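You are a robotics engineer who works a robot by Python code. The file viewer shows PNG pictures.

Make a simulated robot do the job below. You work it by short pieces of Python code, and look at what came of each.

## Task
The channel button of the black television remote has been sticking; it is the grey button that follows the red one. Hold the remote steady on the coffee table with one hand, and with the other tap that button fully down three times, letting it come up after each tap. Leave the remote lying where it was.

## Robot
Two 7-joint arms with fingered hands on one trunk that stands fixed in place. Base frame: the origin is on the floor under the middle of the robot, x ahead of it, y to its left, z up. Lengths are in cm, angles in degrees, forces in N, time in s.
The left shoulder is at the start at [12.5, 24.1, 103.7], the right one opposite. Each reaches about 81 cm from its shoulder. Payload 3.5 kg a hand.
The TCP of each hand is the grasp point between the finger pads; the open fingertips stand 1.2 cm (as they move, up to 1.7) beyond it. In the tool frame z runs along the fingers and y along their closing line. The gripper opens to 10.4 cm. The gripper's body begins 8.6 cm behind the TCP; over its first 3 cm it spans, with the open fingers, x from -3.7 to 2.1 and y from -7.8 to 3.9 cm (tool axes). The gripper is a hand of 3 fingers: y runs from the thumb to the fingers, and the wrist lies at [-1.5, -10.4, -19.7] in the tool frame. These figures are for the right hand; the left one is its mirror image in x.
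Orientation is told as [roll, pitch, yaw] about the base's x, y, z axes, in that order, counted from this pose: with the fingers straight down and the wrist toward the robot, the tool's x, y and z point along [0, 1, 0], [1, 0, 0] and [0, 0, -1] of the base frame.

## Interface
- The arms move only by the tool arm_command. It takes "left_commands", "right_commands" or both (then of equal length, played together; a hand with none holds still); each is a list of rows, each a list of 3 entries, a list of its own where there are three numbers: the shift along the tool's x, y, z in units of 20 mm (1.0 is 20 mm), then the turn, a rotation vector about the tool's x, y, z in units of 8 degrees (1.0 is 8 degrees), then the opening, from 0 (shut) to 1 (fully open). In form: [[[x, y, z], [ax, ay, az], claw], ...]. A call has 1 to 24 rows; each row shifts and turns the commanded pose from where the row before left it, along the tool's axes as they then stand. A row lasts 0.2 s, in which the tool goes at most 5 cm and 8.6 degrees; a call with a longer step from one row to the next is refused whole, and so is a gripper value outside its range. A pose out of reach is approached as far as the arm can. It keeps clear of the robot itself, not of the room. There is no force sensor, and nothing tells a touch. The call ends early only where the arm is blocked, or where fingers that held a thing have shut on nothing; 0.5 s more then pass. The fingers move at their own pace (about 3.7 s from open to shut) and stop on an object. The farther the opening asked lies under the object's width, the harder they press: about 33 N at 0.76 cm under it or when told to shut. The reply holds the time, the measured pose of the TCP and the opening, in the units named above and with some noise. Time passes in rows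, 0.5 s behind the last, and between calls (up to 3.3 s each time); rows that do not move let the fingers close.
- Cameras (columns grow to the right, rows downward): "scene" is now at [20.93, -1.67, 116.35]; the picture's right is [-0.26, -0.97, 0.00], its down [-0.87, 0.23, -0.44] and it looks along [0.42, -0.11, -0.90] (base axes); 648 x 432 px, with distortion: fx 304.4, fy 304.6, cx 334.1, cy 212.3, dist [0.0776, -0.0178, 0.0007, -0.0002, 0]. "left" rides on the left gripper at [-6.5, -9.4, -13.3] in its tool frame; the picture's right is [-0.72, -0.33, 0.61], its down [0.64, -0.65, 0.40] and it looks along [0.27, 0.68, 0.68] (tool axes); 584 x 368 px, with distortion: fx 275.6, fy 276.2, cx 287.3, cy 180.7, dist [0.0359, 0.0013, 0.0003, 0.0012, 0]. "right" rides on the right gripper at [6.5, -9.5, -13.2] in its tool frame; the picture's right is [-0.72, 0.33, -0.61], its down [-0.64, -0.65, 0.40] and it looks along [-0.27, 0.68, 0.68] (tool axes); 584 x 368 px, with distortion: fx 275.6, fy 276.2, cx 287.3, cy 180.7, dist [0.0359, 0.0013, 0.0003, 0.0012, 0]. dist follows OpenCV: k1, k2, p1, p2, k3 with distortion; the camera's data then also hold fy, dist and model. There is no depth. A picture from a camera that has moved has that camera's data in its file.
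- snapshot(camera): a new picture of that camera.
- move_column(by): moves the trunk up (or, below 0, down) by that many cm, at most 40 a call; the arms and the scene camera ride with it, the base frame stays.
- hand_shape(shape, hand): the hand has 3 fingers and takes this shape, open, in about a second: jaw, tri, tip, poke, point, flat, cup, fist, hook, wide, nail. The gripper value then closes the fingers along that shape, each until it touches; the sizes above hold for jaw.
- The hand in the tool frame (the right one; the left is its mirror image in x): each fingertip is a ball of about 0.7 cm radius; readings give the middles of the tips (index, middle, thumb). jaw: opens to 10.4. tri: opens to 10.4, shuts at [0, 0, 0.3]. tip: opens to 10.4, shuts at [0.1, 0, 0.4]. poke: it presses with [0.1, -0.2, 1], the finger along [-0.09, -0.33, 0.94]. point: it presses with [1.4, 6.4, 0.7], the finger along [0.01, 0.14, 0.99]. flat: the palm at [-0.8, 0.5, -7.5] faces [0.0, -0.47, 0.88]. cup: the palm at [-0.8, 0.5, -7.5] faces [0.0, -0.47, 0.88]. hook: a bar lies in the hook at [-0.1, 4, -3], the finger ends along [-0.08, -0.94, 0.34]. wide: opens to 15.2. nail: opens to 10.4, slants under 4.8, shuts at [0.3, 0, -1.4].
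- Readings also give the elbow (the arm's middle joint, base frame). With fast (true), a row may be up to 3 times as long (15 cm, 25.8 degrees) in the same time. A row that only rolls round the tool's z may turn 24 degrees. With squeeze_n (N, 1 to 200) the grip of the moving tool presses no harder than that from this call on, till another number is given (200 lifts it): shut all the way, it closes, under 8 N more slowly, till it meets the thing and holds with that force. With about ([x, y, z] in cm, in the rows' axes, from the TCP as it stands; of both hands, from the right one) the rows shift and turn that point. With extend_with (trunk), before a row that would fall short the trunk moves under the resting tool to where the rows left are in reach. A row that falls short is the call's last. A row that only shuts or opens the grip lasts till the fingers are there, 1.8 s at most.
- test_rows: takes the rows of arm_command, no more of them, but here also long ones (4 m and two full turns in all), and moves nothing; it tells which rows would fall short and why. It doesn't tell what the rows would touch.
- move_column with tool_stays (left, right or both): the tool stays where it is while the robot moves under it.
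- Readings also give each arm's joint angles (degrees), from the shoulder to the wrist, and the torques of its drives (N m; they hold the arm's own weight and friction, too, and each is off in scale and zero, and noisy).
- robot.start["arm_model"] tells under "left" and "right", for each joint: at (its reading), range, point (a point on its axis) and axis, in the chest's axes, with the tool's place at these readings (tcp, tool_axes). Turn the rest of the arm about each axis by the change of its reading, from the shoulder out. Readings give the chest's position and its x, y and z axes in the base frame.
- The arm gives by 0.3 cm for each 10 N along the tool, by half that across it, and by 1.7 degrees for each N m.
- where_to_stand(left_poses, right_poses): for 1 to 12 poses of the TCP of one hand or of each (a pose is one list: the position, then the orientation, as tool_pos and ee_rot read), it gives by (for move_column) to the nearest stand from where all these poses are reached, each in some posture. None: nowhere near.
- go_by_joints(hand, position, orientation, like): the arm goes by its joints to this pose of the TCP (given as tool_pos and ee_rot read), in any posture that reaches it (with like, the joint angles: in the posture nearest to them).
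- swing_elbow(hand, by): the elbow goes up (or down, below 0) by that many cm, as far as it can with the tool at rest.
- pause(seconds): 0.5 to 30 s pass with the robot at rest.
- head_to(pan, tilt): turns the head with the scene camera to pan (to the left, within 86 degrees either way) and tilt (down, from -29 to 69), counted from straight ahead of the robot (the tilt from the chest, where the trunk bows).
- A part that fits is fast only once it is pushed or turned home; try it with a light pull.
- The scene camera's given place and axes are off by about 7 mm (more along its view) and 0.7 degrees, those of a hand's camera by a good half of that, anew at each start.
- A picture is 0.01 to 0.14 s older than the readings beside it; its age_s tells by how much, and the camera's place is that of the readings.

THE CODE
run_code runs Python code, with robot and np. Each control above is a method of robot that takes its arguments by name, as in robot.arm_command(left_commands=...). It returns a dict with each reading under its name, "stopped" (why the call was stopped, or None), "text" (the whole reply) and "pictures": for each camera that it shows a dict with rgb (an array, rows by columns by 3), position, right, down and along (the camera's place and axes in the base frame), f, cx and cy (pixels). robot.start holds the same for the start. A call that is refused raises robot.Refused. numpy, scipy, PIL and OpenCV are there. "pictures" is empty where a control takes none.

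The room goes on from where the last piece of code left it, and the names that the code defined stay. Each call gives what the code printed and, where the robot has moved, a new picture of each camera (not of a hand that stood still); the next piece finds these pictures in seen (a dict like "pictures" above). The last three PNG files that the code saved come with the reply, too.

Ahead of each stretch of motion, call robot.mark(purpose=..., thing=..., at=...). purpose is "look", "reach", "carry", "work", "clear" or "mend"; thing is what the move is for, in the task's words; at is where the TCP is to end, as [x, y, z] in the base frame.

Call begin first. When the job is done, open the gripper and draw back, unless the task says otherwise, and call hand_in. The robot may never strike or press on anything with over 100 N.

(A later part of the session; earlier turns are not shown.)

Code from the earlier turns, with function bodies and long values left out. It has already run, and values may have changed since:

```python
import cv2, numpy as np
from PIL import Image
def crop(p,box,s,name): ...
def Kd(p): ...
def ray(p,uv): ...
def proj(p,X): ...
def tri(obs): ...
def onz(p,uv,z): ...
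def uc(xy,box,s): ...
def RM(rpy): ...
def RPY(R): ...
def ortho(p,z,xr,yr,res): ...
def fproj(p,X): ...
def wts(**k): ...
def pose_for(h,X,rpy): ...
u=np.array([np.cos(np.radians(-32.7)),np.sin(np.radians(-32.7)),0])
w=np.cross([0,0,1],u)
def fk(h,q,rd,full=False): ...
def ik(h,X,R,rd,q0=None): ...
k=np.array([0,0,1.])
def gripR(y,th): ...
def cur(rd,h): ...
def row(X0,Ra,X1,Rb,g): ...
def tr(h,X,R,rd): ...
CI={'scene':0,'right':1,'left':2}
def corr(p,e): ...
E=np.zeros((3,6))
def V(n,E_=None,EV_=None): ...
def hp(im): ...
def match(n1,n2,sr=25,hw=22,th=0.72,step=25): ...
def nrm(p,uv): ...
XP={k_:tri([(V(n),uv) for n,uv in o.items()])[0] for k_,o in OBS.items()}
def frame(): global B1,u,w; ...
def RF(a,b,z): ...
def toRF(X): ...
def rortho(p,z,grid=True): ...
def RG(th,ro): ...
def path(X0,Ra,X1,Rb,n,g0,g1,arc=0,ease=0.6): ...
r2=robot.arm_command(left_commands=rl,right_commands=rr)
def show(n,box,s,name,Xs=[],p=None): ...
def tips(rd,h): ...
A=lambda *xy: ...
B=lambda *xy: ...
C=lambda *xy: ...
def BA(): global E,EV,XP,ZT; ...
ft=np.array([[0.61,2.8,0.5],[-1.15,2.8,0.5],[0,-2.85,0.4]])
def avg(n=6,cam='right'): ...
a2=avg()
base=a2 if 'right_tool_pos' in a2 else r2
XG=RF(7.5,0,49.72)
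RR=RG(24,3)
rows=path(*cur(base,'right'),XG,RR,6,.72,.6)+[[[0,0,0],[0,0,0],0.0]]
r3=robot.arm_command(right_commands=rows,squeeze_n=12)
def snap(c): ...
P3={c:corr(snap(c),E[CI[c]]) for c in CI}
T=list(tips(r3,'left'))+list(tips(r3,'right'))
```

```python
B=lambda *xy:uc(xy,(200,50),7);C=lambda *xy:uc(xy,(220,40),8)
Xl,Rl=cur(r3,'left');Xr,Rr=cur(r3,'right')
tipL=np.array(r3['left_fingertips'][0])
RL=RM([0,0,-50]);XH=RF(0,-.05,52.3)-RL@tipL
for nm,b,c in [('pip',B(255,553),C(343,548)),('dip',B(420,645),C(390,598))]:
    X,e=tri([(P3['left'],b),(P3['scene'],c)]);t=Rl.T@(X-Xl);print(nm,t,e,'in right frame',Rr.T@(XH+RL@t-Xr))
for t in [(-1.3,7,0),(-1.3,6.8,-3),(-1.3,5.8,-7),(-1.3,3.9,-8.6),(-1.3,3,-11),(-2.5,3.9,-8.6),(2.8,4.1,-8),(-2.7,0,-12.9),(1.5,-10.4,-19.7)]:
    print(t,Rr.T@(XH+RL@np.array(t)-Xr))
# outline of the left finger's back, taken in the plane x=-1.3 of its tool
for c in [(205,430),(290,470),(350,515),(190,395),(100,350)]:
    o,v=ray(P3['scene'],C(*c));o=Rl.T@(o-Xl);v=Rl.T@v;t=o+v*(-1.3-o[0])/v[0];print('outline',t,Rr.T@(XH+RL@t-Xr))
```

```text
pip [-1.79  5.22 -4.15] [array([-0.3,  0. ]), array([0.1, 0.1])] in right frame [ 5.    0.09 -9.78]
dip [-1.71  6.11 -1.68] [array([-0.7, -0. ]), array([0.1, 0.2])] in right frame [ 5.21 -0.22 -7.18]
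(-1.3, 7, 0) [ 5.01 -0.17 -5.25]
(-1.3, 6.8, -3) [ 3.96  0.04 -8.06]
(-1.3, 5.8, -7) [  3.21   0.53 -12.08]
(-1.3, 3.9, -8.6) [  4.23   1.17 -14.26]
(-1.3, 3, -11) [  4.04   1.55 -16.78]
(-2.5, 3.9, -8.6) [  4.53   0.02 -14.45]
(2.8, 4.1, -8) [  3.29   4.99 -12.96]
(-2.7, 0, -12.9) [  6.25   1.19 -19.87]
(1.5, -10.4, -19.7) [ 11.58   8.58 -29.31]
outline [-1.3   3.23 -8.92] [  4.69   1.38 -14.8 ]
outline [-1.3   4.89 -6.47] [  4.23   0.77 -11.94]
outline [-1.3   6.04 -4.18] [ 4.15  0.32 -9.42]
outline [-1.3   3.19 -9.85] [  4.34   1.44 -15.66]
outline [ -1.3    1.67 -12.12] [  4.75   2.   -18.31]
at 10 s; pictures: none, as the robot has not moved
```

```python
Xl=(cur(r2,'left')[0]+cur(r3,'left')[0])/2;RL=Rl
XH=RF(0,-.03,52.25)-RL@tipL
robot.mark(purpose="reach",thing="channel button",at=[float(v) for v in XH])
r4=robot.arm_command(left_commands=path(Xl,Rl,XH,RL,6,1,1));print(r4['text'])
def look(rd):
    Q={c:corr(snap(c),E[CI[c]]) for c in CI};T=tips(rd,'left');print('tip',toRF(T[0]))
    a=show(0,(160,50,310,190),6,'a.png',[B1,T[0]],p=Q['right']);b=show(0,(205,105,325,210),8,'a.png',[B1,T[0]],p=Q['left'])
    Image.fromarray(np.hstack([a,b])).save('a.png');return Q
P4=look(r4)
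```

```text
time: 11.8
left_tool_pos: [73.28, 2.12, 51.97]
left_ee_rot: [-0.1, -2.1, -49.7]
left_gripper_width: 9.58
left_shape: point
left_fingertips: [[-1.27, 6.3, 0.0], [0.95, -0.75, -5.74], [-1.79, 3.19, -2.7]]
left_joint angles: [74.7, 2.9, -36.7, 57.8, 42.9, -60.1, -24.2]
left_joint torques: [9.36, -1.05, 1.83, 4.8, 0.2, 0.37, 0.07]
left_elbow: [42.04, 24.01, 70.85]
right_tool_pos: [82.86, -7.44, 49.58]
right_ee_rot: [-24.1, -2.8, 57.0]
right_gripper_width: 3.91
right_shape: jaw
right_fingertips: [[0.54, 2.49, 0.4], [-1.11, 2.65, 0.39], [0.0, -3.11, 0.35]]
right_joint angles: [85.7, -3.5, -37.4, 24.1, 45.1, -34.1, -55.6]
right_joint torques: [14.03, -1.56, 1.21, 4.8, 0.28, 0.57, -0.05]
right_elbow: [45.41, -20.29, 75.65]
left joints allow a turn about the tool's z of: [30.0, -80.0]
trunk travel left (down, up): [-0.2, 75.2]
chest position: [16.9, 0.06, 90.79]
chest axes: [[0.8824, 0.0, -0.4705], [0.0, 1.0, 0.0], [0.4705, 0.0, 0.8824]]
head pan, tilt: [-14.8, 64.0]
tip [-0.21 -0.18 52.2 ]
at 12 s; pictures: scene, left, a.png
```

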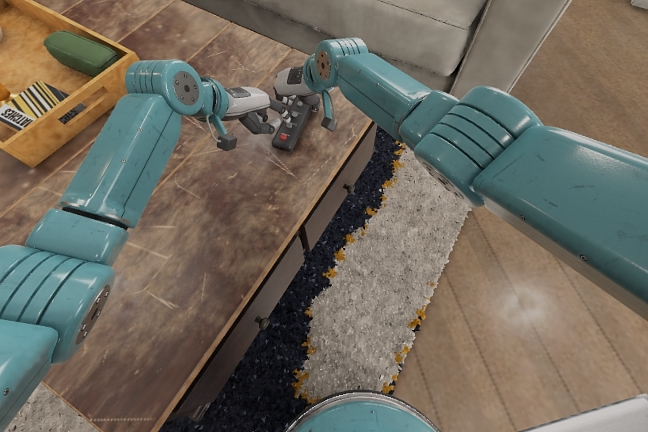

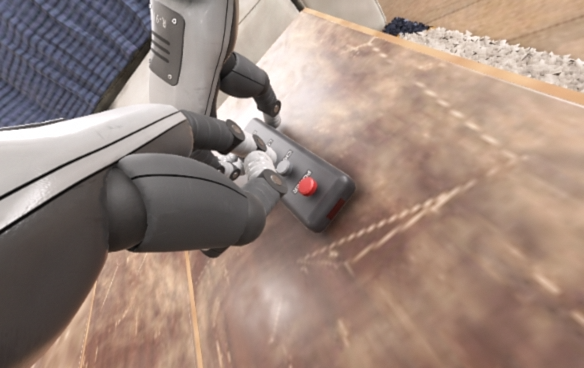

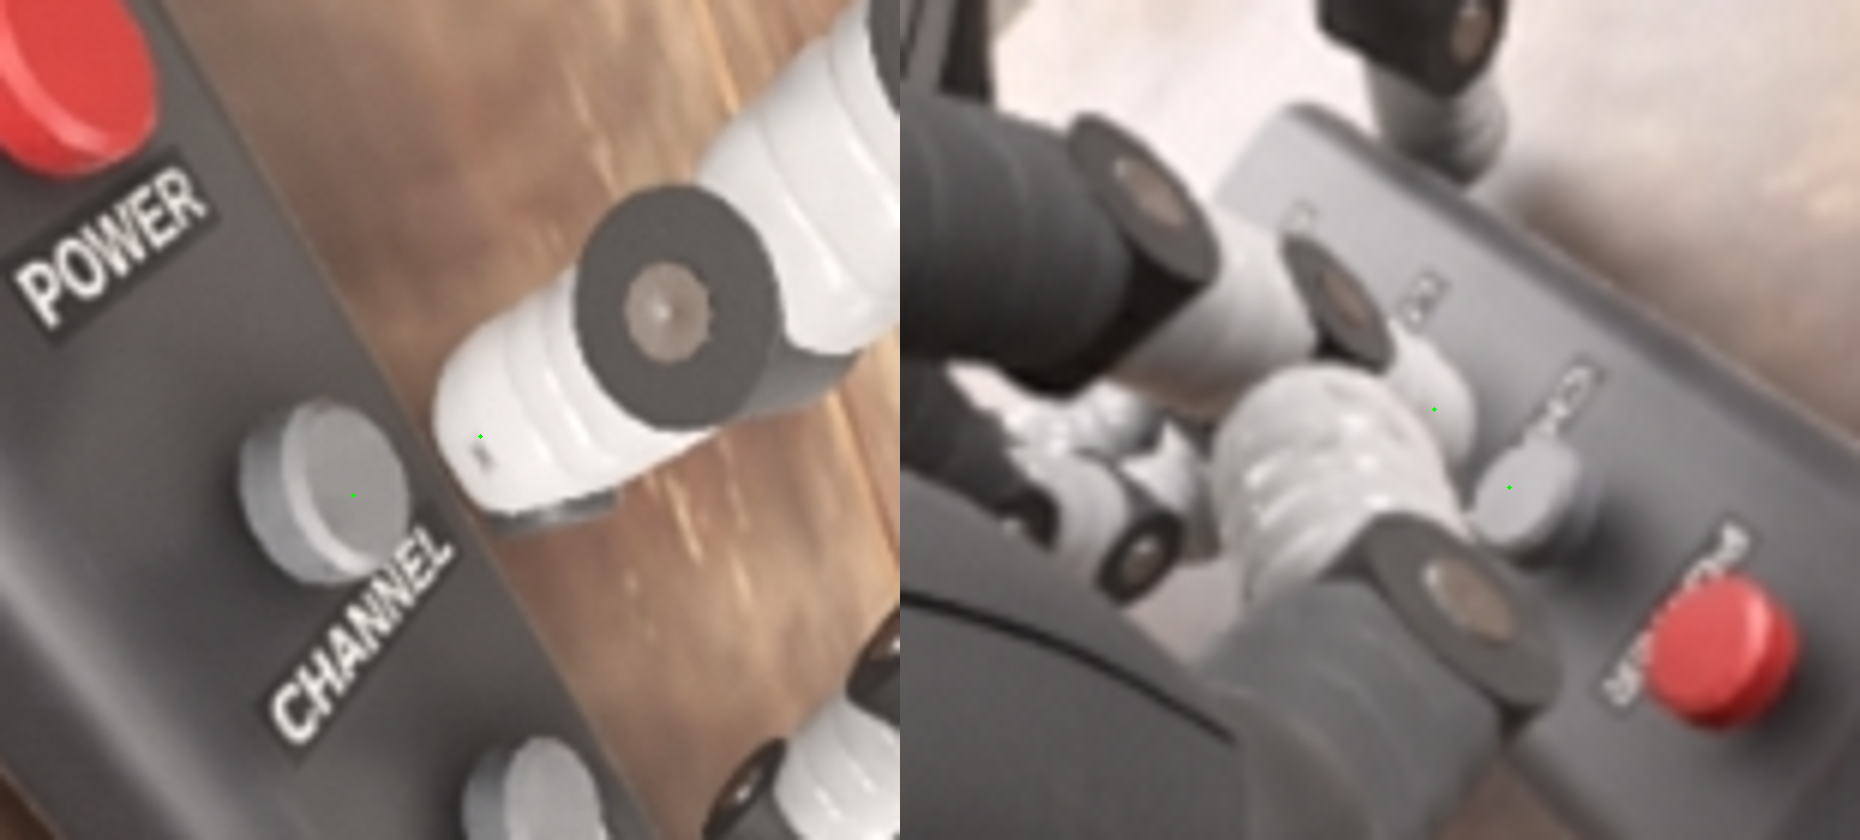

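```python
A=lambda *xy:uc(xy,(160,50),6);B=lambda x,y:uc((x-900,y),(205,105),8)
def t2(Q,a,b):
    X,e=tri([(Q['right'],A(*a)),(Q['left'],B(*b))]);return toRF(X),e
print('button',t2(P4,(350,487),(1523,492)))
print('ball',t2(P4,(508,420),(1425,412)))
print('dip',t2(P4,(667,312),(1342,298)))
print('red',toRF(onz(P4['left'],B(1708,643),50.76)))
print('cam',toRF(P4['right']['position']))
print('px per mm down',fproj(P4['right'],B1-.1*k)-fproj(P4['right'],B1))
```

```text
button (array([-0.09, -0.02, 50.76]), [array([-1.4, -0.1]), array([-0.7, -0.2])])
ball (array([-0.25, -0.09, 52.36]), [array([-1.3, -0.1]), array([-0.7, -0.2])])
dip (array([-0.72, -0.47, 54.06]), [array([-1. , -0.1]), array([-0.5, -0.2])])
red [-3.44 -0.03 50.76]
cam [-3.48 -9.21 58.94]
px per mm down [[-1.69  0.5 ]]
at 12 s; pictures: none, as the robot has not moved
```

```python
def stroke(rd,d,fr):
    _,R=cur(r4,'left');d=np.array(d)
    return [[list(map(float,R.T@(d*f)/2)),[0,0,0],1.0] for f in fr]
X4,R4=cur(r4,'left')
lat=.15*u+.07*w
robot.mark(purpose="work",thing="channel button",at=[float(v) for v in X4+lat-1.7*k])
rows=stroke(r4,lat-.65*k,[1])+stroke(r4,-1.05*k,[.6,.4])
r5=robot.arm_command(left_commands=rows);print(r5['text'])
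P5=look(r5)
```

```text
time: 12.8
left_tool_pos: [73.69, 2.08, 50.63]
left_ee_rot: [-0.1, -2.6, -49.7]
left_gripper_width: 9.58
left_shape: point
left_fingertips: [[-1.34, 6.31, 0.0], [0.95, -0.75, -5.74], [-1.79, 3.19, -2.7]]
left_joint angles: [74.4, 2.1, -36.5, 54.4, 43.6, -57.0, -26.6]
left_joint torques: [7.95, -0.19, 1.33, 3.69, 0.11, 0.12, -0.01]
left_elbow: [42.15, 23.6, 70.9]
right_tool_pos: [82.85, -7.47, 49.58]
right_ee_rot: [-24.1, -2.8, 57.0]
right_gripper_width: 3.91
right_shape: jaw
right_fingertips: [[0.54, 2.49, 0.4], [-1.11, 2.65, 0.39], [0.0, -3.11, 0.35]]
right_joint angles: [85.7, -3.6, -37.4, 24.0, 45.2, -34.0, -55.7]
right_joint torques: [14.11, -2.24, 1.23, 5.28, 0.25, 0.44, 0.05]
right_elbow: [45.41, -20.29, 75.65]
left joints allow a turn about the tool's z of: [20.0, -80.0]
trunk travel left (down, up): [-0.2, 75.2]
chest position: [16.87, 0.06, 90.8]
chest axes: [[0.8826, 0.0, -0.4701], [0.0, 1.0, 0.0], [0.4701, 0.0, 0.8826]]
head pan, tilt: [-14.8, 64.0]
tip [ 0.14 -0.06 50.92]
at 13 s; pictures: scene, left, a.png
```

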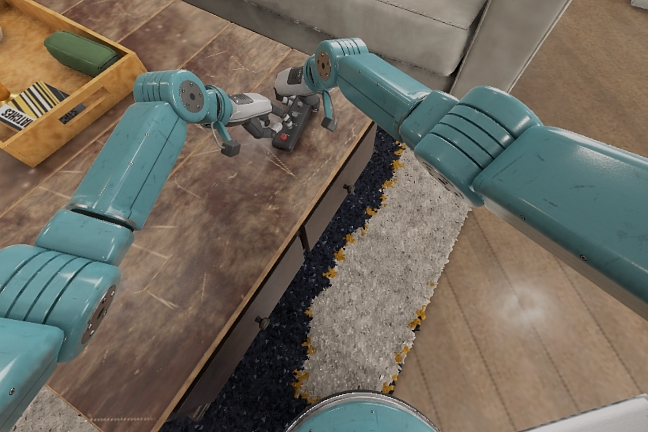

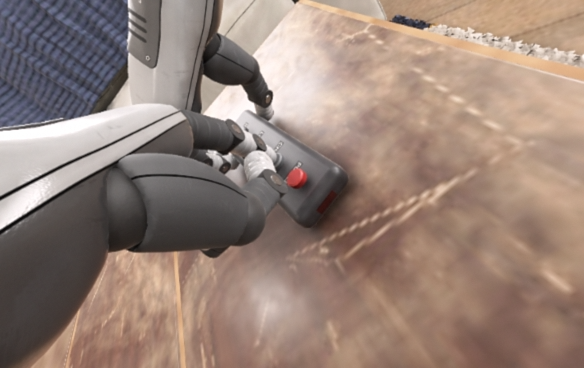

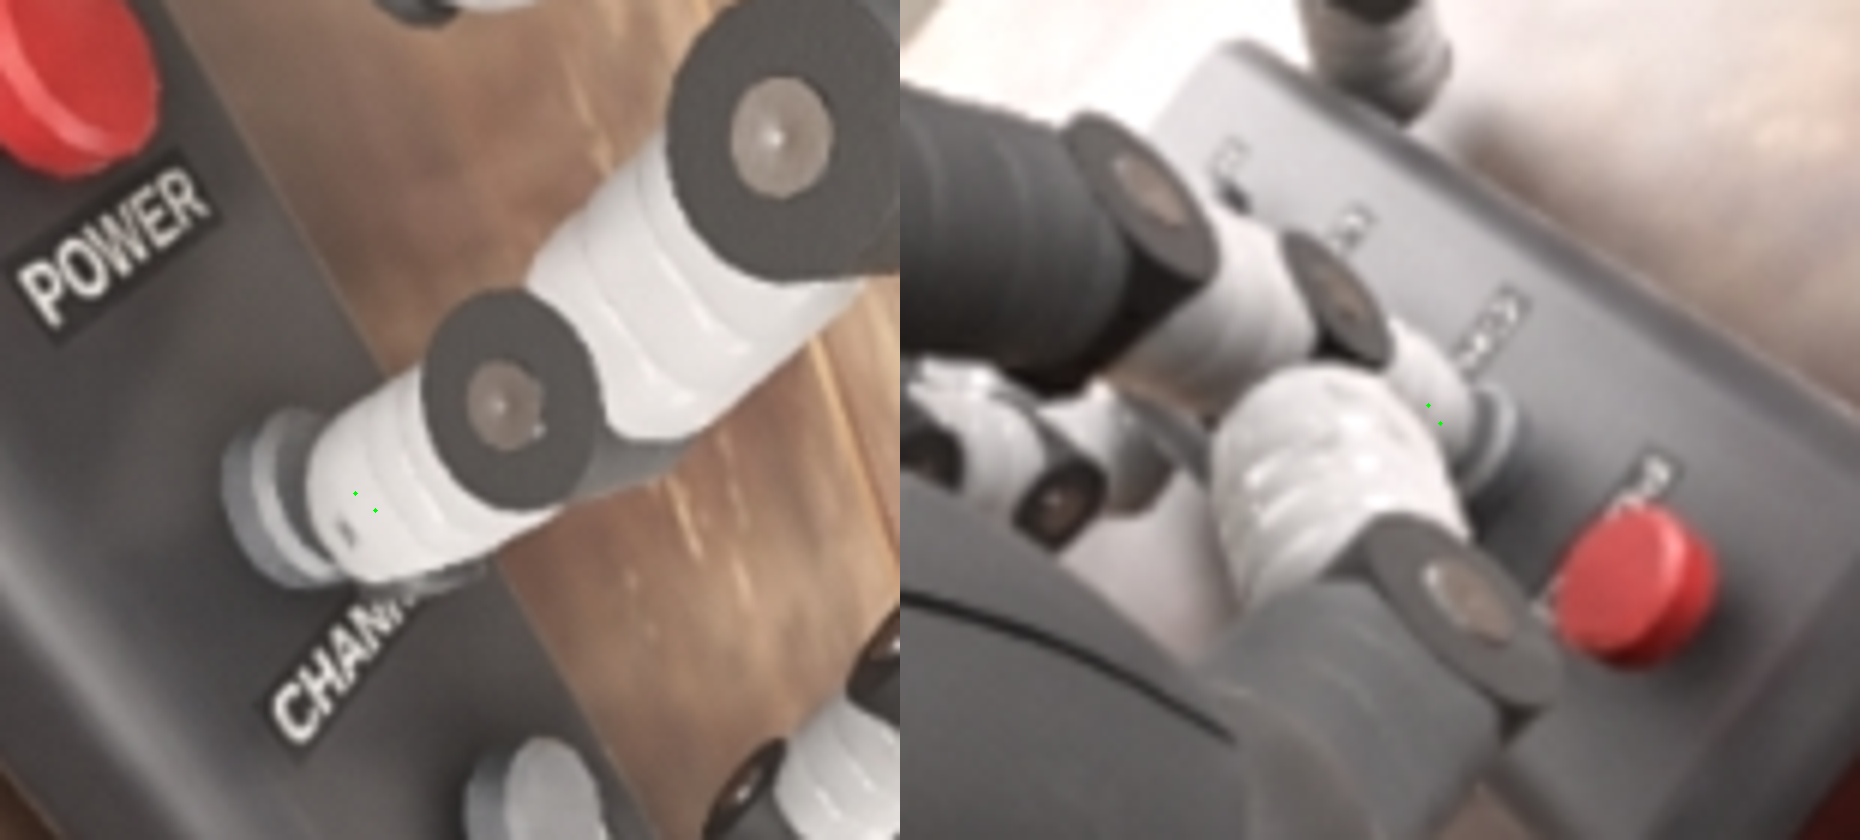

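```python
back=-R4[:,1].copy();back[2]=0
robot.mark(purpose="work",thing="channel button",at=[float(v) for v in X4+lat+.15*back-2.1*k])
r6=robot.arm_command(left_commands=stroke(r4,.15*back-.4*k,[1]));print(r6['text'])
P6=look(r6)
from scipy.ndimage import map_coordinates
def prof(Q):
    zs=np.arange(49.8,51.2,.01);out=[]
    for ang in [-135,-120,-105,-90]:
        X=np.array([RF(-.05+.6*np.cos(np.radians(ang)),.6*np.sin(np.radians(ang)),z) for z in zs]);uv=fproj(P4['right'],X)
        out.append(map_coordinates(Q['right']['rgb'].mean(2),[uv[:,1],uv[:,0]],order=3))
    return np.mean(out,0)
for Q in (P4,P5,P6): print(prof(Q)[::4].round().astype(int))
```

```text
time: 13.3
left_tool_pos: [73.6, 2.13, 50.45]
left_ee_rot: [-0.1, -3.0, -49.6]
left_gripper_width: 0.03
left_shape: point
left_fingertips: [[-1.33, 6.38, -0.08], [0.95, -0.75, -5.74], [-1.79, 3.19, -2.7]]
left_joint angles: [73.9, 2.3, -36.3, 54.6, 43.8, -56.4, -27.0]
left_joint torques: [6.44, 0.03, 0.6, 2.53, -0.07, -0.23, -0.09]
left_elbow: [41.9, 23.58, 70.37]
right_tool_pos: [82.83, -7.47, 49.58]
right_ee_rot: [-24.1, -2.8, 57.0]
right_gripper_width: 3.91
right_shape: jaw
right_fingertips: [[0.54, 2.49, 0.4], [-1.11, 2.65, 0.39], [0.0, -3.11, 0.35]]
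right_joint angles: [85.7, -3.6, -37.4, 23.9, 45.2, -33.9, -55.8]
right_joint torques: [14.14, -2.6, 1.41, 4.95, 0.37, 0.48, 0.02]
right_elbow: [45.41, -20.29, 75.65]
left joints allow a turn about the tool's z of: [20.0, -80.0]
trunk travel left (down, up): [-0.2, 75.2]
chest position: [16.85, 0.07, 90.81]
chest axes: [[0.8828, 0.0, -0.4698], [0.0, 1.0, -0.0001], [0.4698, 0.0001, 0.8828]]
head pan, tilt: [-14.8, 64.0]
tip [ 0.11 -0.07 50.87]
[ 74  73  71  69  67  65  62  59  57  54  50  49  62  99 134 143 141 140
 141 142 144 144 146 161 182 190 191 189 178 158 147 147 148 148 148 149]
[ 72  71  70  68  67  66  64  64  77 105 122 124 125 126 126 131 152 175
 179 179 173 145 109  91  88  90 103 126 155 177 188 192 190 195 205 212]
[ 76  75  73  72  71  69  66  68  84 113 129 129 129 131 131 136 158 182
 186 186 179 148 109  90  92 105 133 166 185 198 202 202 208 217 221 224]
at 13 s; pictures: scene, left, a.png
```

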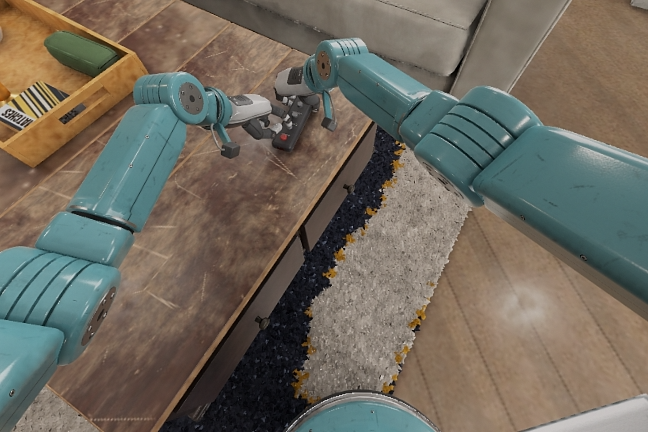

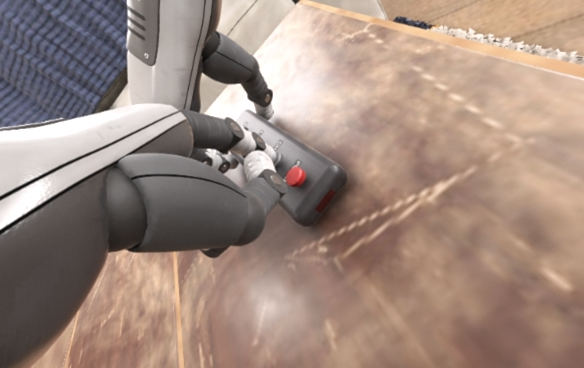

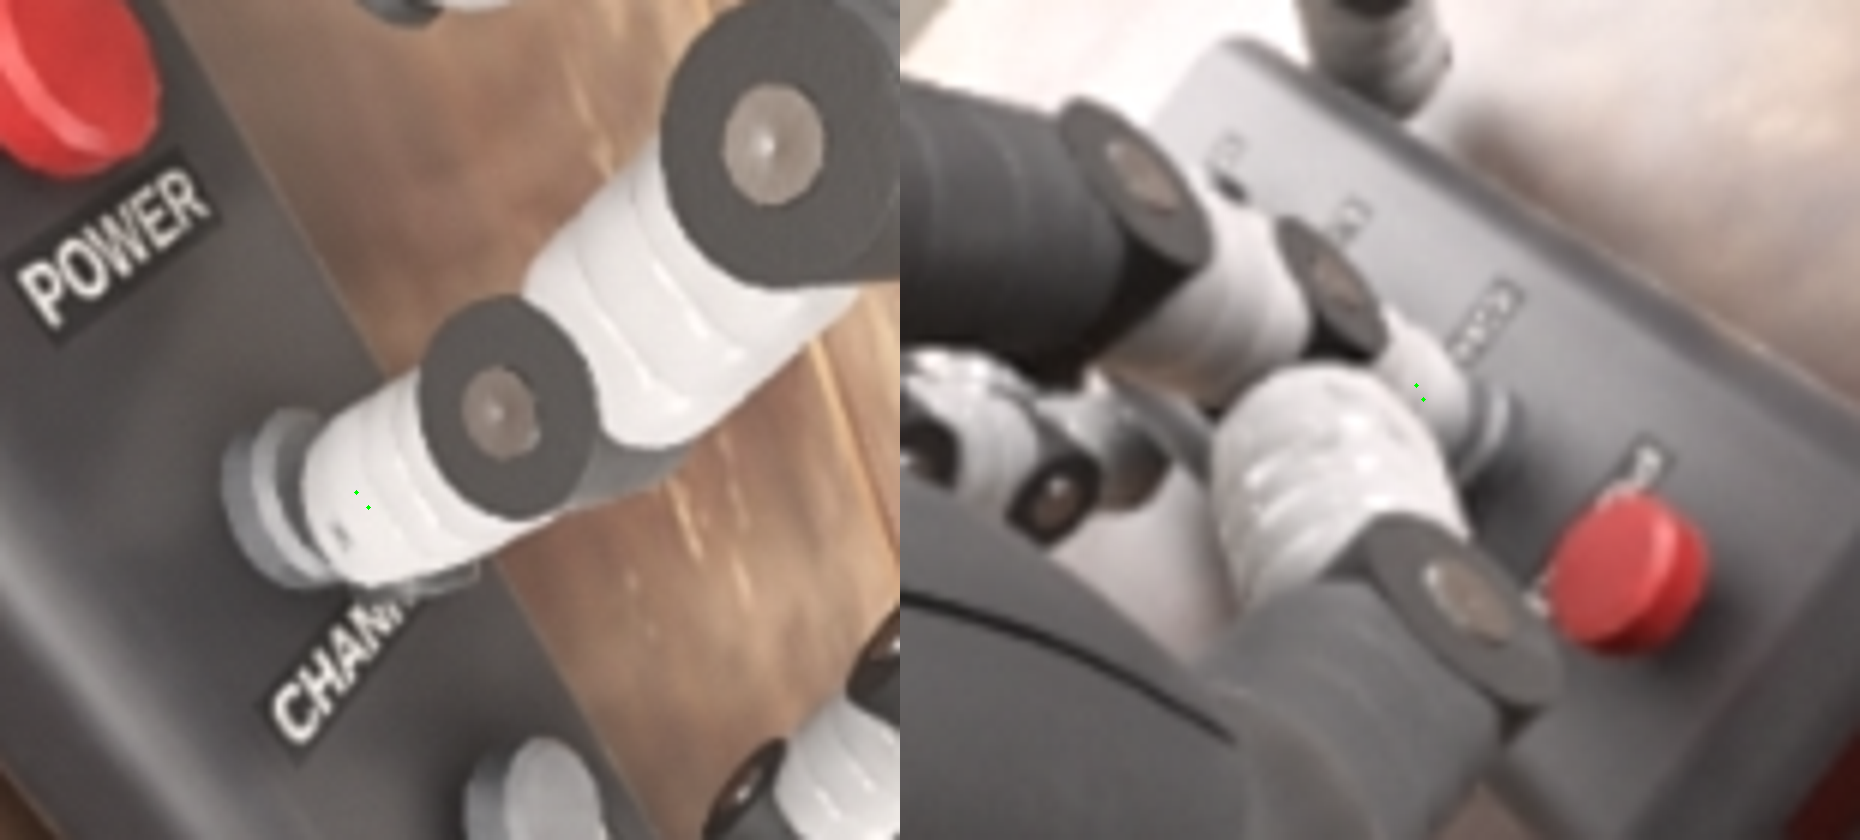

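```python
XD=X4+lat+.15*back-2.1*k
robot.mark(purpose="work",thing="channel button",at=[float(v) for v in XD+1.9*k])
r7=robot.arm_command(left_commands=stroke(r4,1.9*k,[.5,.5]));print(r7['text'])
P7=look(r7)
for Q in (P4,P7): print(prof(Q)[::4].round().astype(int))
```

```text
time: 14.1
left_tool_pos: [73.46, 2.23, 51.79]
left_ee_rot: [0.0, -2.1, -49.7]
left_gripper_width: 9.6
left_shape: point
left_fingertips: [[-1.39, 6.06, -0.08], [0.95, -0.75, -5.74], [-1.79, 3.19, -2.7]]
left_joint angles: [74.5, 3.0, -36.5, 57.6, 42.9, -59.8, -24.6]
left_joint torques: [9.69, -0.59, 2.04, 4.97, 0.31, 0.26, 0.12]
left_elbow: [42.23, 23.92, 70.61]
right_tool_pos: [82.87, -7.43, 49.58]
right_ee_rot: [-23.9, -2.9, 57.1]
right_gripper_width: 3.91
right_shape: jaw
right_fingertips: [[0.54, 2.49, 0.4], [-1.11, 2.65, 0.39], [0.0, -3.11, 0.35]]
right_joint angles: [85.7, -3.5, -37.4, 24.2, 45.1, -34.1, -55.6]
right_joint torques: [14.06, -1.17, 1.41, 4.98, 0.22, 0.64, -0.03]
right_elbow: [45.41, -20.29, 75.65]
left joints allow a turn about the tool's z of: [30.0, -80.0]
trunk travel left (down, up): [-0.2, 75.2]
chest position: [16.91, 0.06, 90.78]
chest axes: [[0.8823, 0.0, -0.4706], [0.0, 1.0, 0.0], [0.4706, 0.0, 0.8823]]
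head pan, tilt: [-14.8, 64.0]
tip [-0.38 -0.04 52.09]
[ 74  73  71  69  67  65  62  59  57  54  50  49  62  99 134 143 141 140
 141 142 144 144 146 161 182 190 191 189 178 158 147 147 148 148 148 149]
[ 70  68  68  67  64  63  61  59  57  53  50  53  78 118 143 147 146 145
 146 148 149 149 155 171 187 190 190 184 160 138 133 133 132 131 130 130]
at 14 s; pictures: scene, left, a.png
```

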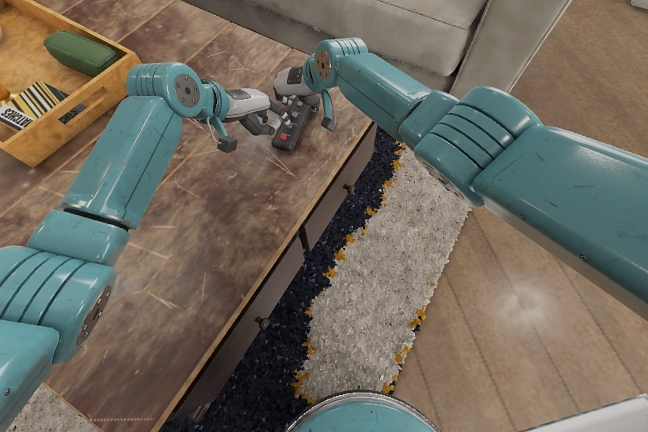

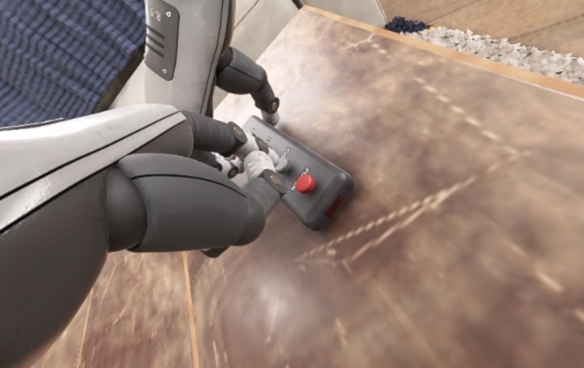

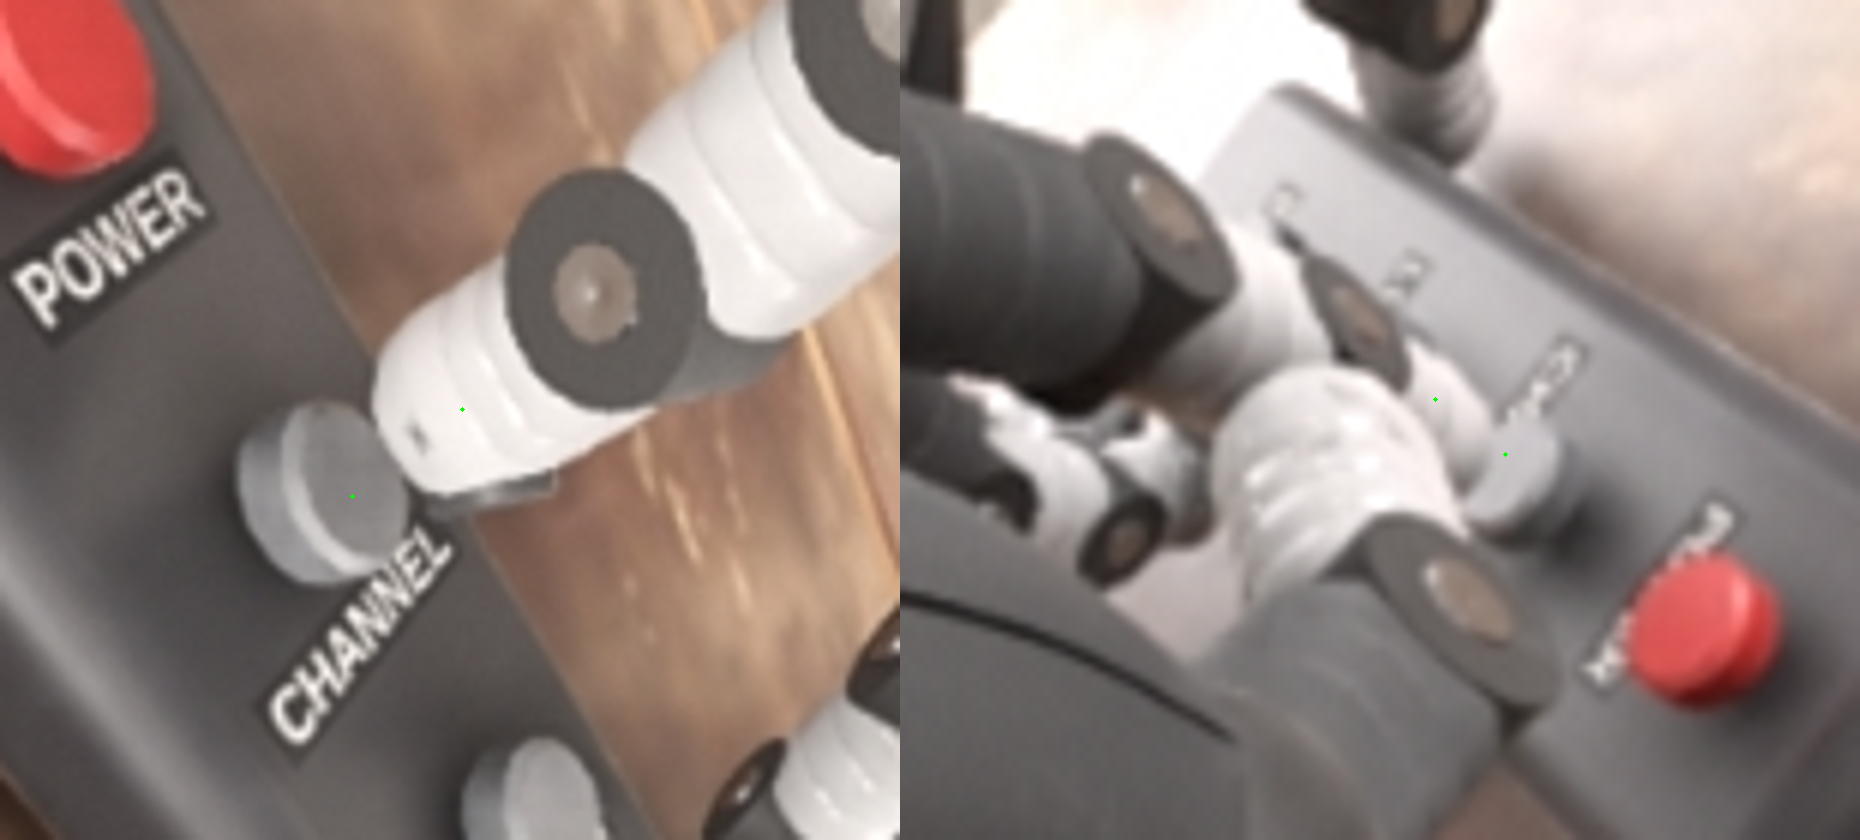

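```python
print('button',t2(P7,(348,488),(1512,470)),'ball',t2(P7,(447,402),(1443,433)))
robot.mark(purpose="work",thing="channel button",at=[float(v) for v in XD-.22*back+.1*k])
r8=robot.arm_command(left_commands=stroke(r4,-.25*back-.5*k,[1])+stroke(r4,-1.3*k+.05*back,[.6,.4]));print(r8['text'])
P8=look(r8)
for Q in (P6,P8): print(prof(Q)[::4].round().astype(int))
```

```text
button (array([-0.05,  0.09, 50.68]), [array([-0.8, -0.1]), array([-0.4, -0.1])]) ball (array([-0.4 ,  0.18, 51.83]), [array([-0.4, -0. ]), array([-0.2, -0.1])])
time: 15.0
left_tool_pos: [73.65, 1.91, 50.4]
left_ee_rot: [0.0, -3.1, -49.7]
left_gripper_width: 0.01
left_shape: point
left_fingertips: [[-1.41, 6.25, -0.03], [0.95, -0.75, -5.74], [-1.79, 3.19, -2.7]]
left_joint angles: [74.1, 2.1, -36.3, 54.3, 43.7, -56.5, -27.1]
left_joint torques: [7.11, -0.65, 0.74, 2.27, -0.03, -0.03, -0.05]
left_elbow: [42.2, 23.33, 70.77]
right_tool_pos: [82.84, -7.5, 49.58]
right_ee_rot: [-24.0, -2.8, 56.9]
right_gripper_width: 3.91
right_shape: jaw
right_fingertips: [[0.54, 2.49, 0.4], [-1.11, 2.65, 0.39], [0.0, -3.11, 0.35]]
right_joint angles: [85.7, -3.6, -37.4, 23.9, 45.2, -33.9, -55.8]
right_joint torques: [14.23, -2.74, 1.33, 5.17, 0.41, 0.39, 0.05]
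right_elbow: [45.41, -20.29, 75.65]
left joints allow a turn about the tool's z of: [20.0, -80.0]
trunk travel left (down, up): [-0.2, 75.2]
chest position: [16.84, 0.07, 90.81]
chest axes: [[0.8828, -0.0001, -0.4697], [0.0, 1.0, -0.0001], [0.4697, 0.0001, 0.8828]]
head pan, tilt: [-14.8, 64.0]
tip [ 0.12 -0.27 50.77]
[ 76  75  73  72  71  69  66  68  84 113 129 129 129 131 131 136 158 182
 186 186 179 148 109  90  92 105 133 166 185 198 202 202 208 217 221 224]
[ 70  70  68  66  66  65  62  60  71  99 118 121 122 123 123 127 142 163
 172 173 171 152 111  85  90 113 141 171 185 186 187 192 199 206 210 212]
at 15 s; pictures: scene, left, a.png
```

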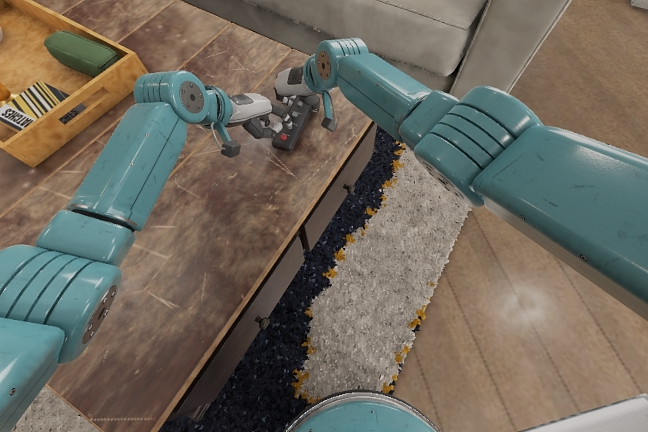

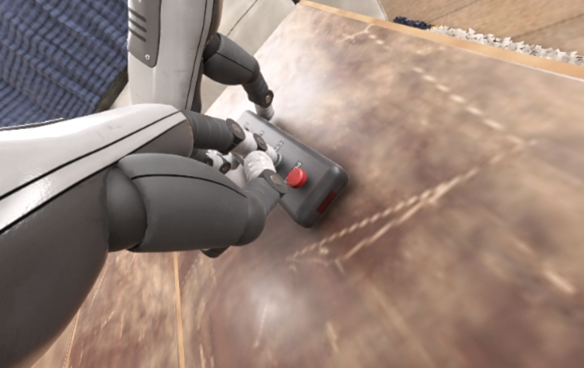

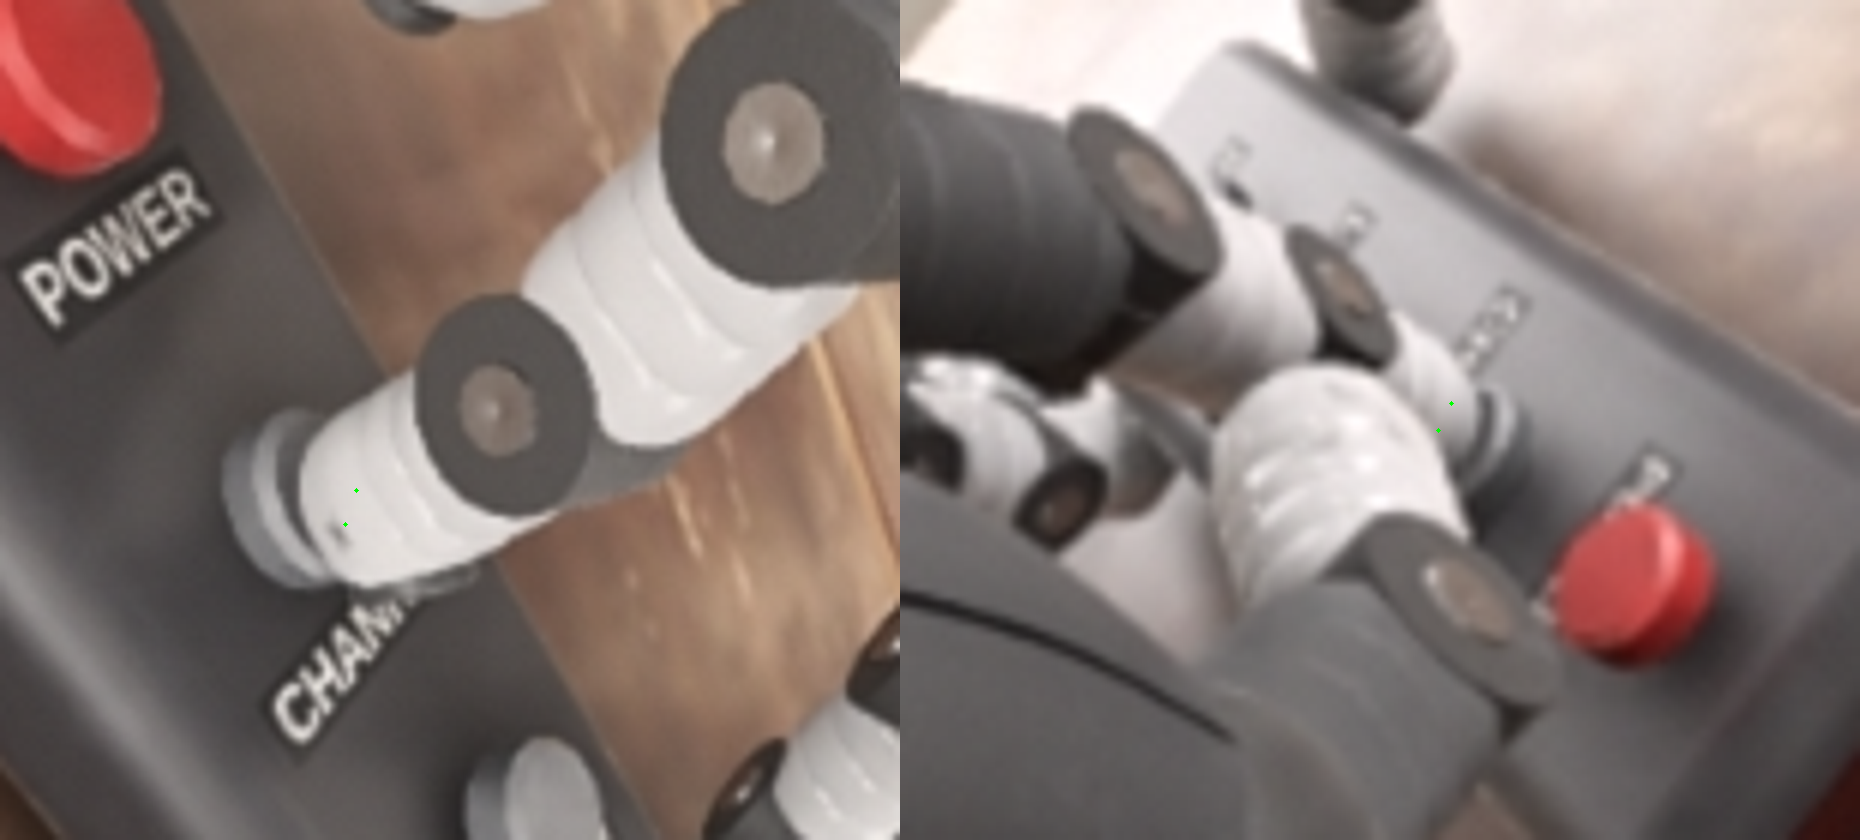

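```python
XD=XD-.2*back+.1*k
robot.mark(purpose="work",thing="channel button",at=[float(v) for v in XD+1.9*k])
r9=robot.arm_command(left_commands=stroke(r4,1.9*k,[.5,.5]));print(r9['stopped'],r9['left_tool_pos'],r9['left_fingertips'],r9['right_gripper_width'])
P9=look(r9)
for Q in (P4,P9): print(prof(Q)[::4].round().astype(int))
```

```text
None [73.66, 2.0, 52.01] [[-1.32, 6.21, 0.2], [0.95, -0.75, -5.74], [-1.79, 3.19, -2.7]] 3.9
tip [ 0.09 -0.09 52.04]
[ 74  73  71  69  67  65  62  59  57  54  50  49  62  99 134 143 141 140
 141 142 144 144 146 161 182 190 191 189 178 158 147 147 148 148 148 149]
[ 77  75  73  71  68  65  62  59  56  53  49  55  84 124 146 148 146 146
 147 149 149 150 159 178 194 196 195 189 167 151 148 149 148 148 149 149]
at 16 s; pictures: scene, left, a.png
```

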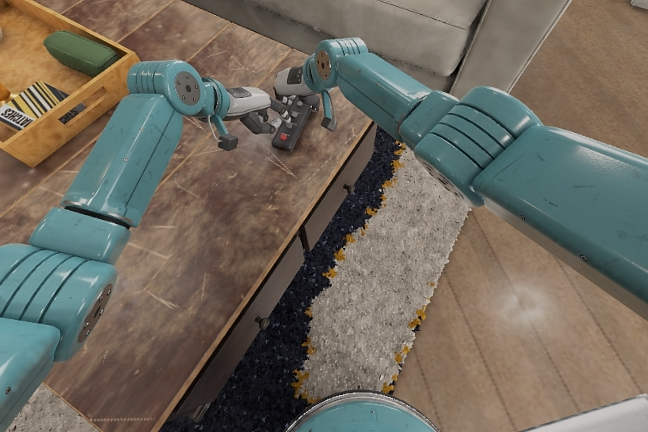

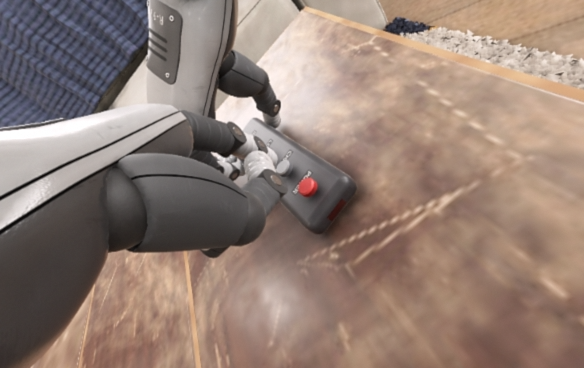

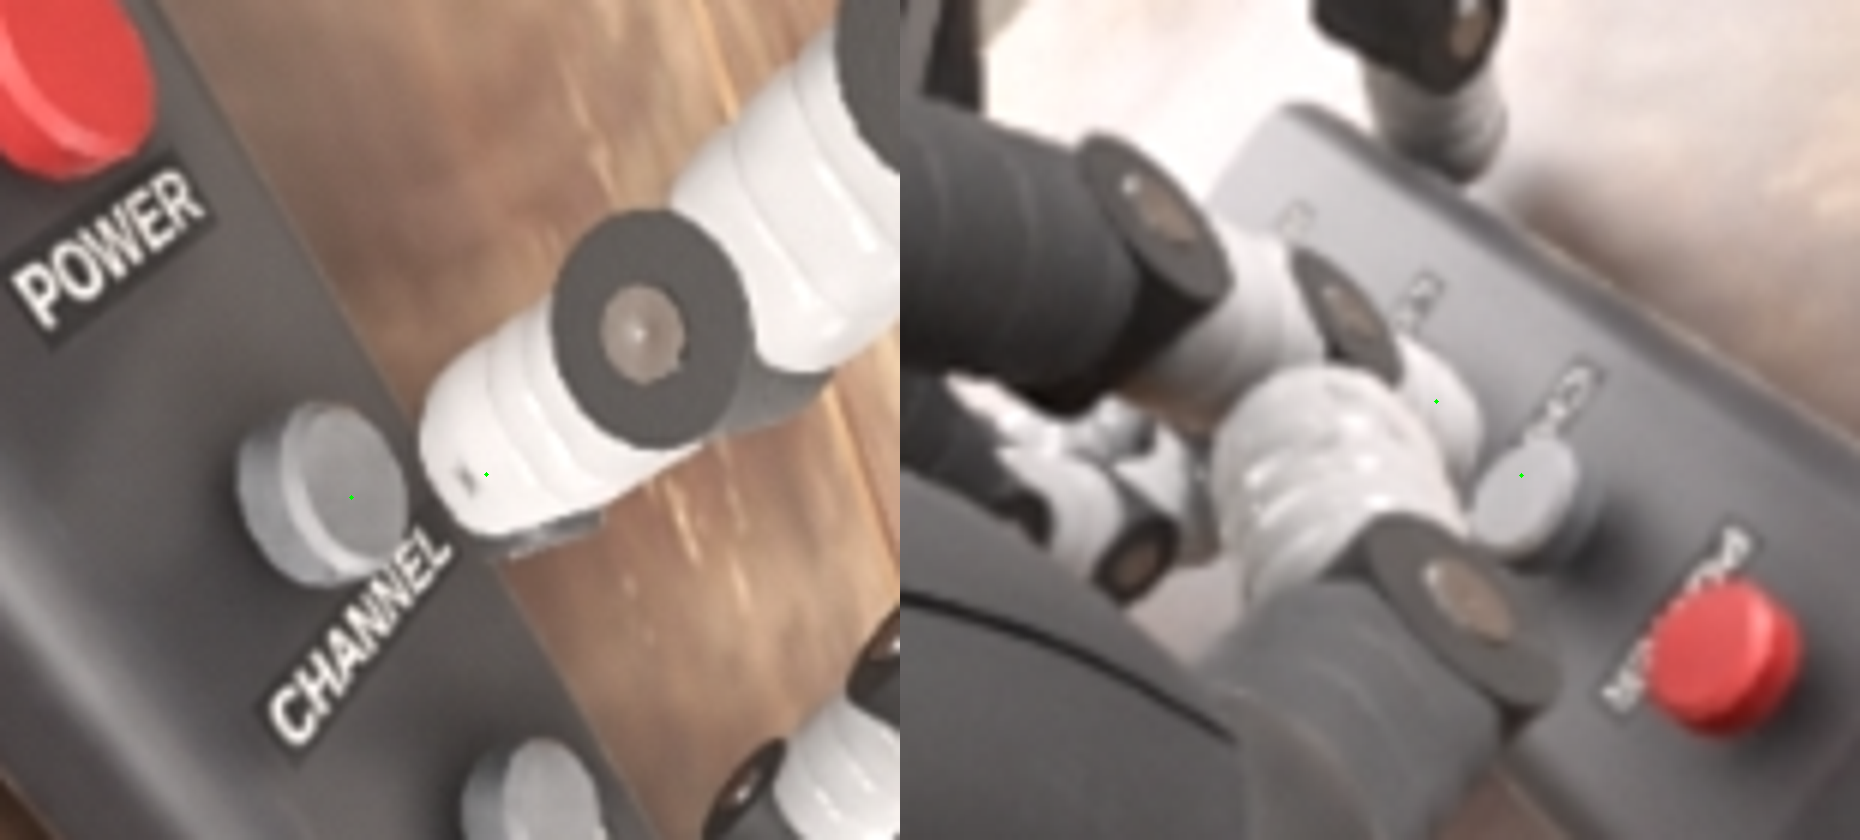

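```python
robot.mark(purpose="work",thing="channel button",at=[float(v) for v in XD+.1*back])
r10=robot.arm_command(left_commands=stroke(r4,-1.9*k+.1*back,[.35,.4,.25]));print(r10['stopped'],r10['left_tool_pos'],r10['left_fingertips'],r10['left_joint torques'],r10['right_gripper_width'])
P10=look(r10)
for Q in (P6,P10): print(prof(Q)[::4].round().astype(int))
```

```text
None [73.72, 2.06, 50.5] [[-1.41, 6.31, 0.0], [0.95, -0.75, -5.74], [-1.79, 3.19, -2.7]] [7.04, -0.16, 0.87, 2.93, 0.0, -0.05, -0.04] 3.9
tip [ 0.16 -0.12 50.82]
[ 76  75  73  72  71  69  66  68  84 113 129 129 129 131 131 136 158 182
 186 186 179 148 109  90  92 105 133 166 185 198 202 202 208 217 221 224]
[ 72  71  70  68  67  65  64  66  83 109 122 123 124 125 125 132 155 176
 180 181 171 138 102  87  89 102 130 160 177 190 195 193 199 209 214 217]
at 17 s; pictures: scene, left, a.png
```

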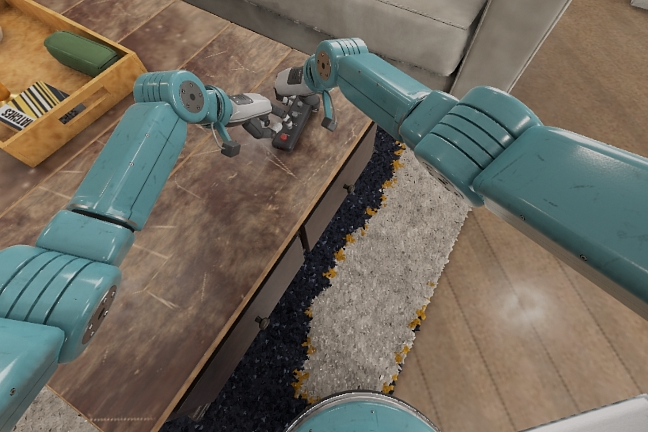

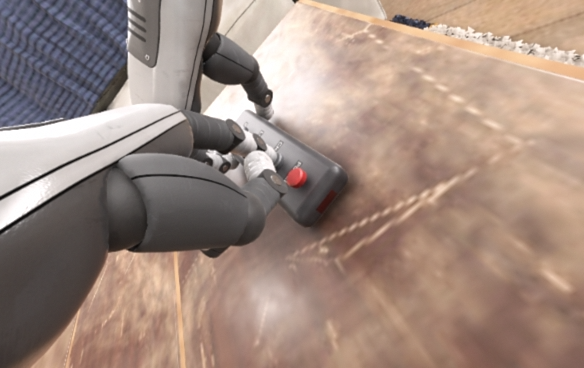

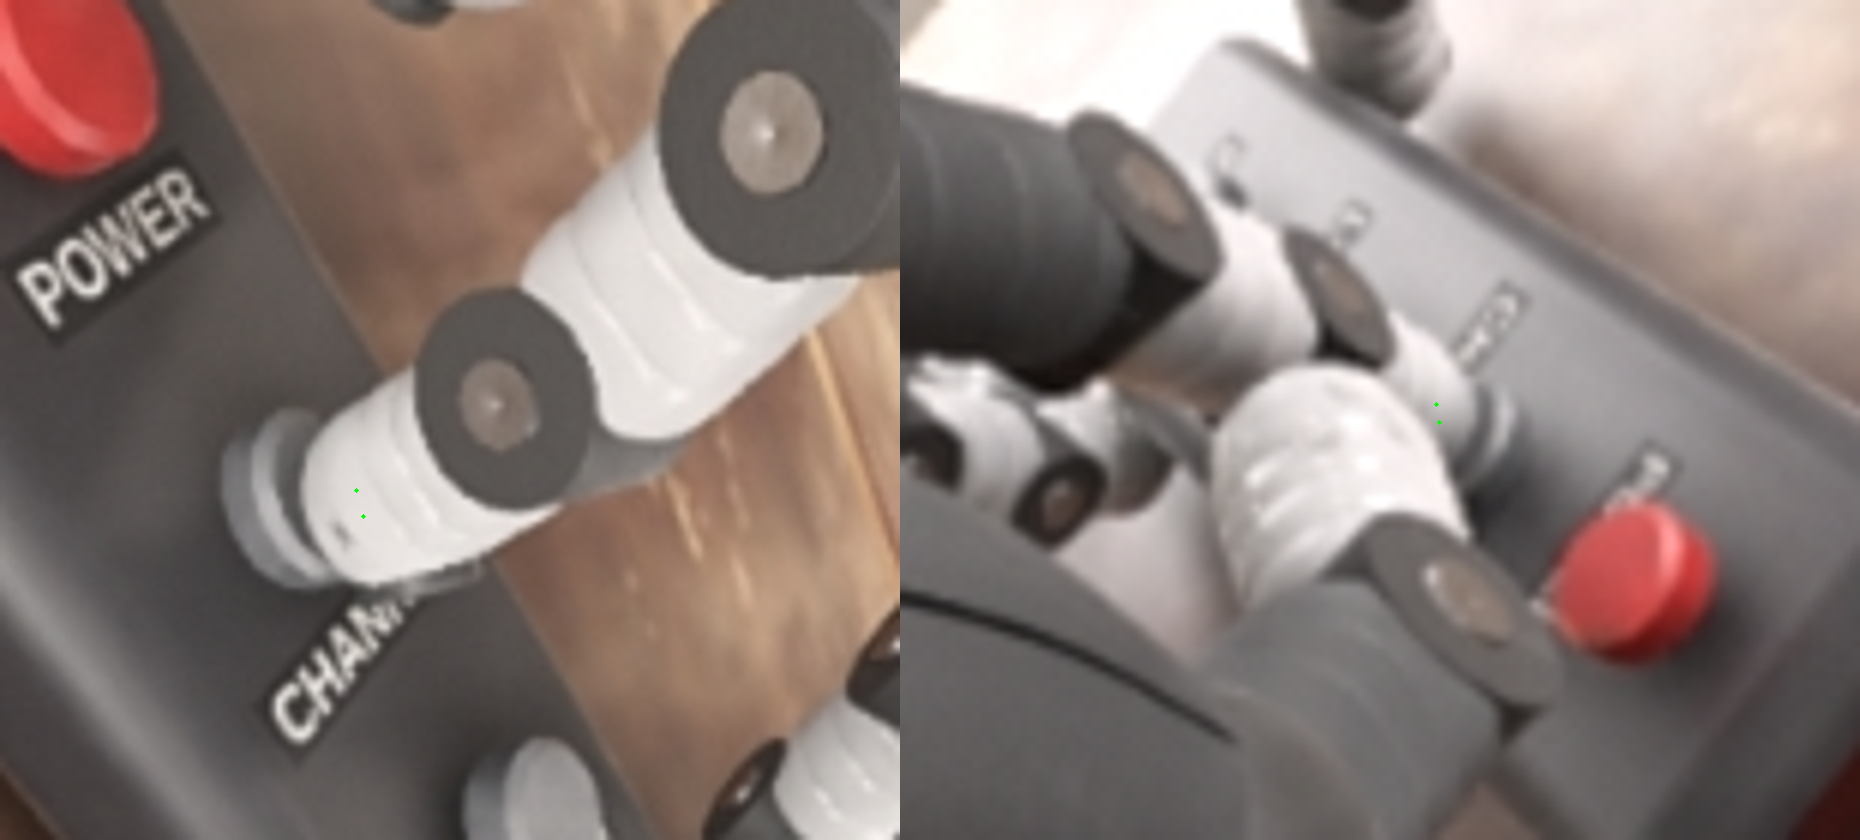

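```python
d=13*back+9*k
robot.mark(purpose="clear",thing="channel button",at=[float(v) for v in XD+2.0*k+d])
r11=robot.arm_command(left_commands=stroke(r4,2.0*k,[.5,.5])+stroke(r4,d,[.09,.16,.22,.24,.19,.1]));print(r11['stopped'],r11['left_tool_pos'],r11['left_elbow'],r11['right_gripper_width'])
P11={'right':corr(snap('right'),E[1])}
for Q in (P4,P11): print(prof(Q)[::4].round().astype(int))
_=show(0,(130,20,340,320),3,'a.png',list(XP.values()),p=P11['right'])
```

```text
None [65.25, 12.09, 61.04] [37.61, 34.3, 68.69] 3.86
[ 74  73  71  69  67  65  62  59  57  54  50  49  62  99 134 143 141 140
 141 142 144 144 146 161 182 190 191 189 178 158 147 147 148 148 148 149]
[ 74  72  71  69  67  64  61  59  56  54  52  48  45  50  74 108 126 127
 127 129 130 132 132 134 143 163 176 177 177 173 165 159 158 157 157 157]
at 19 s; pictures: scene, left, a.png
```

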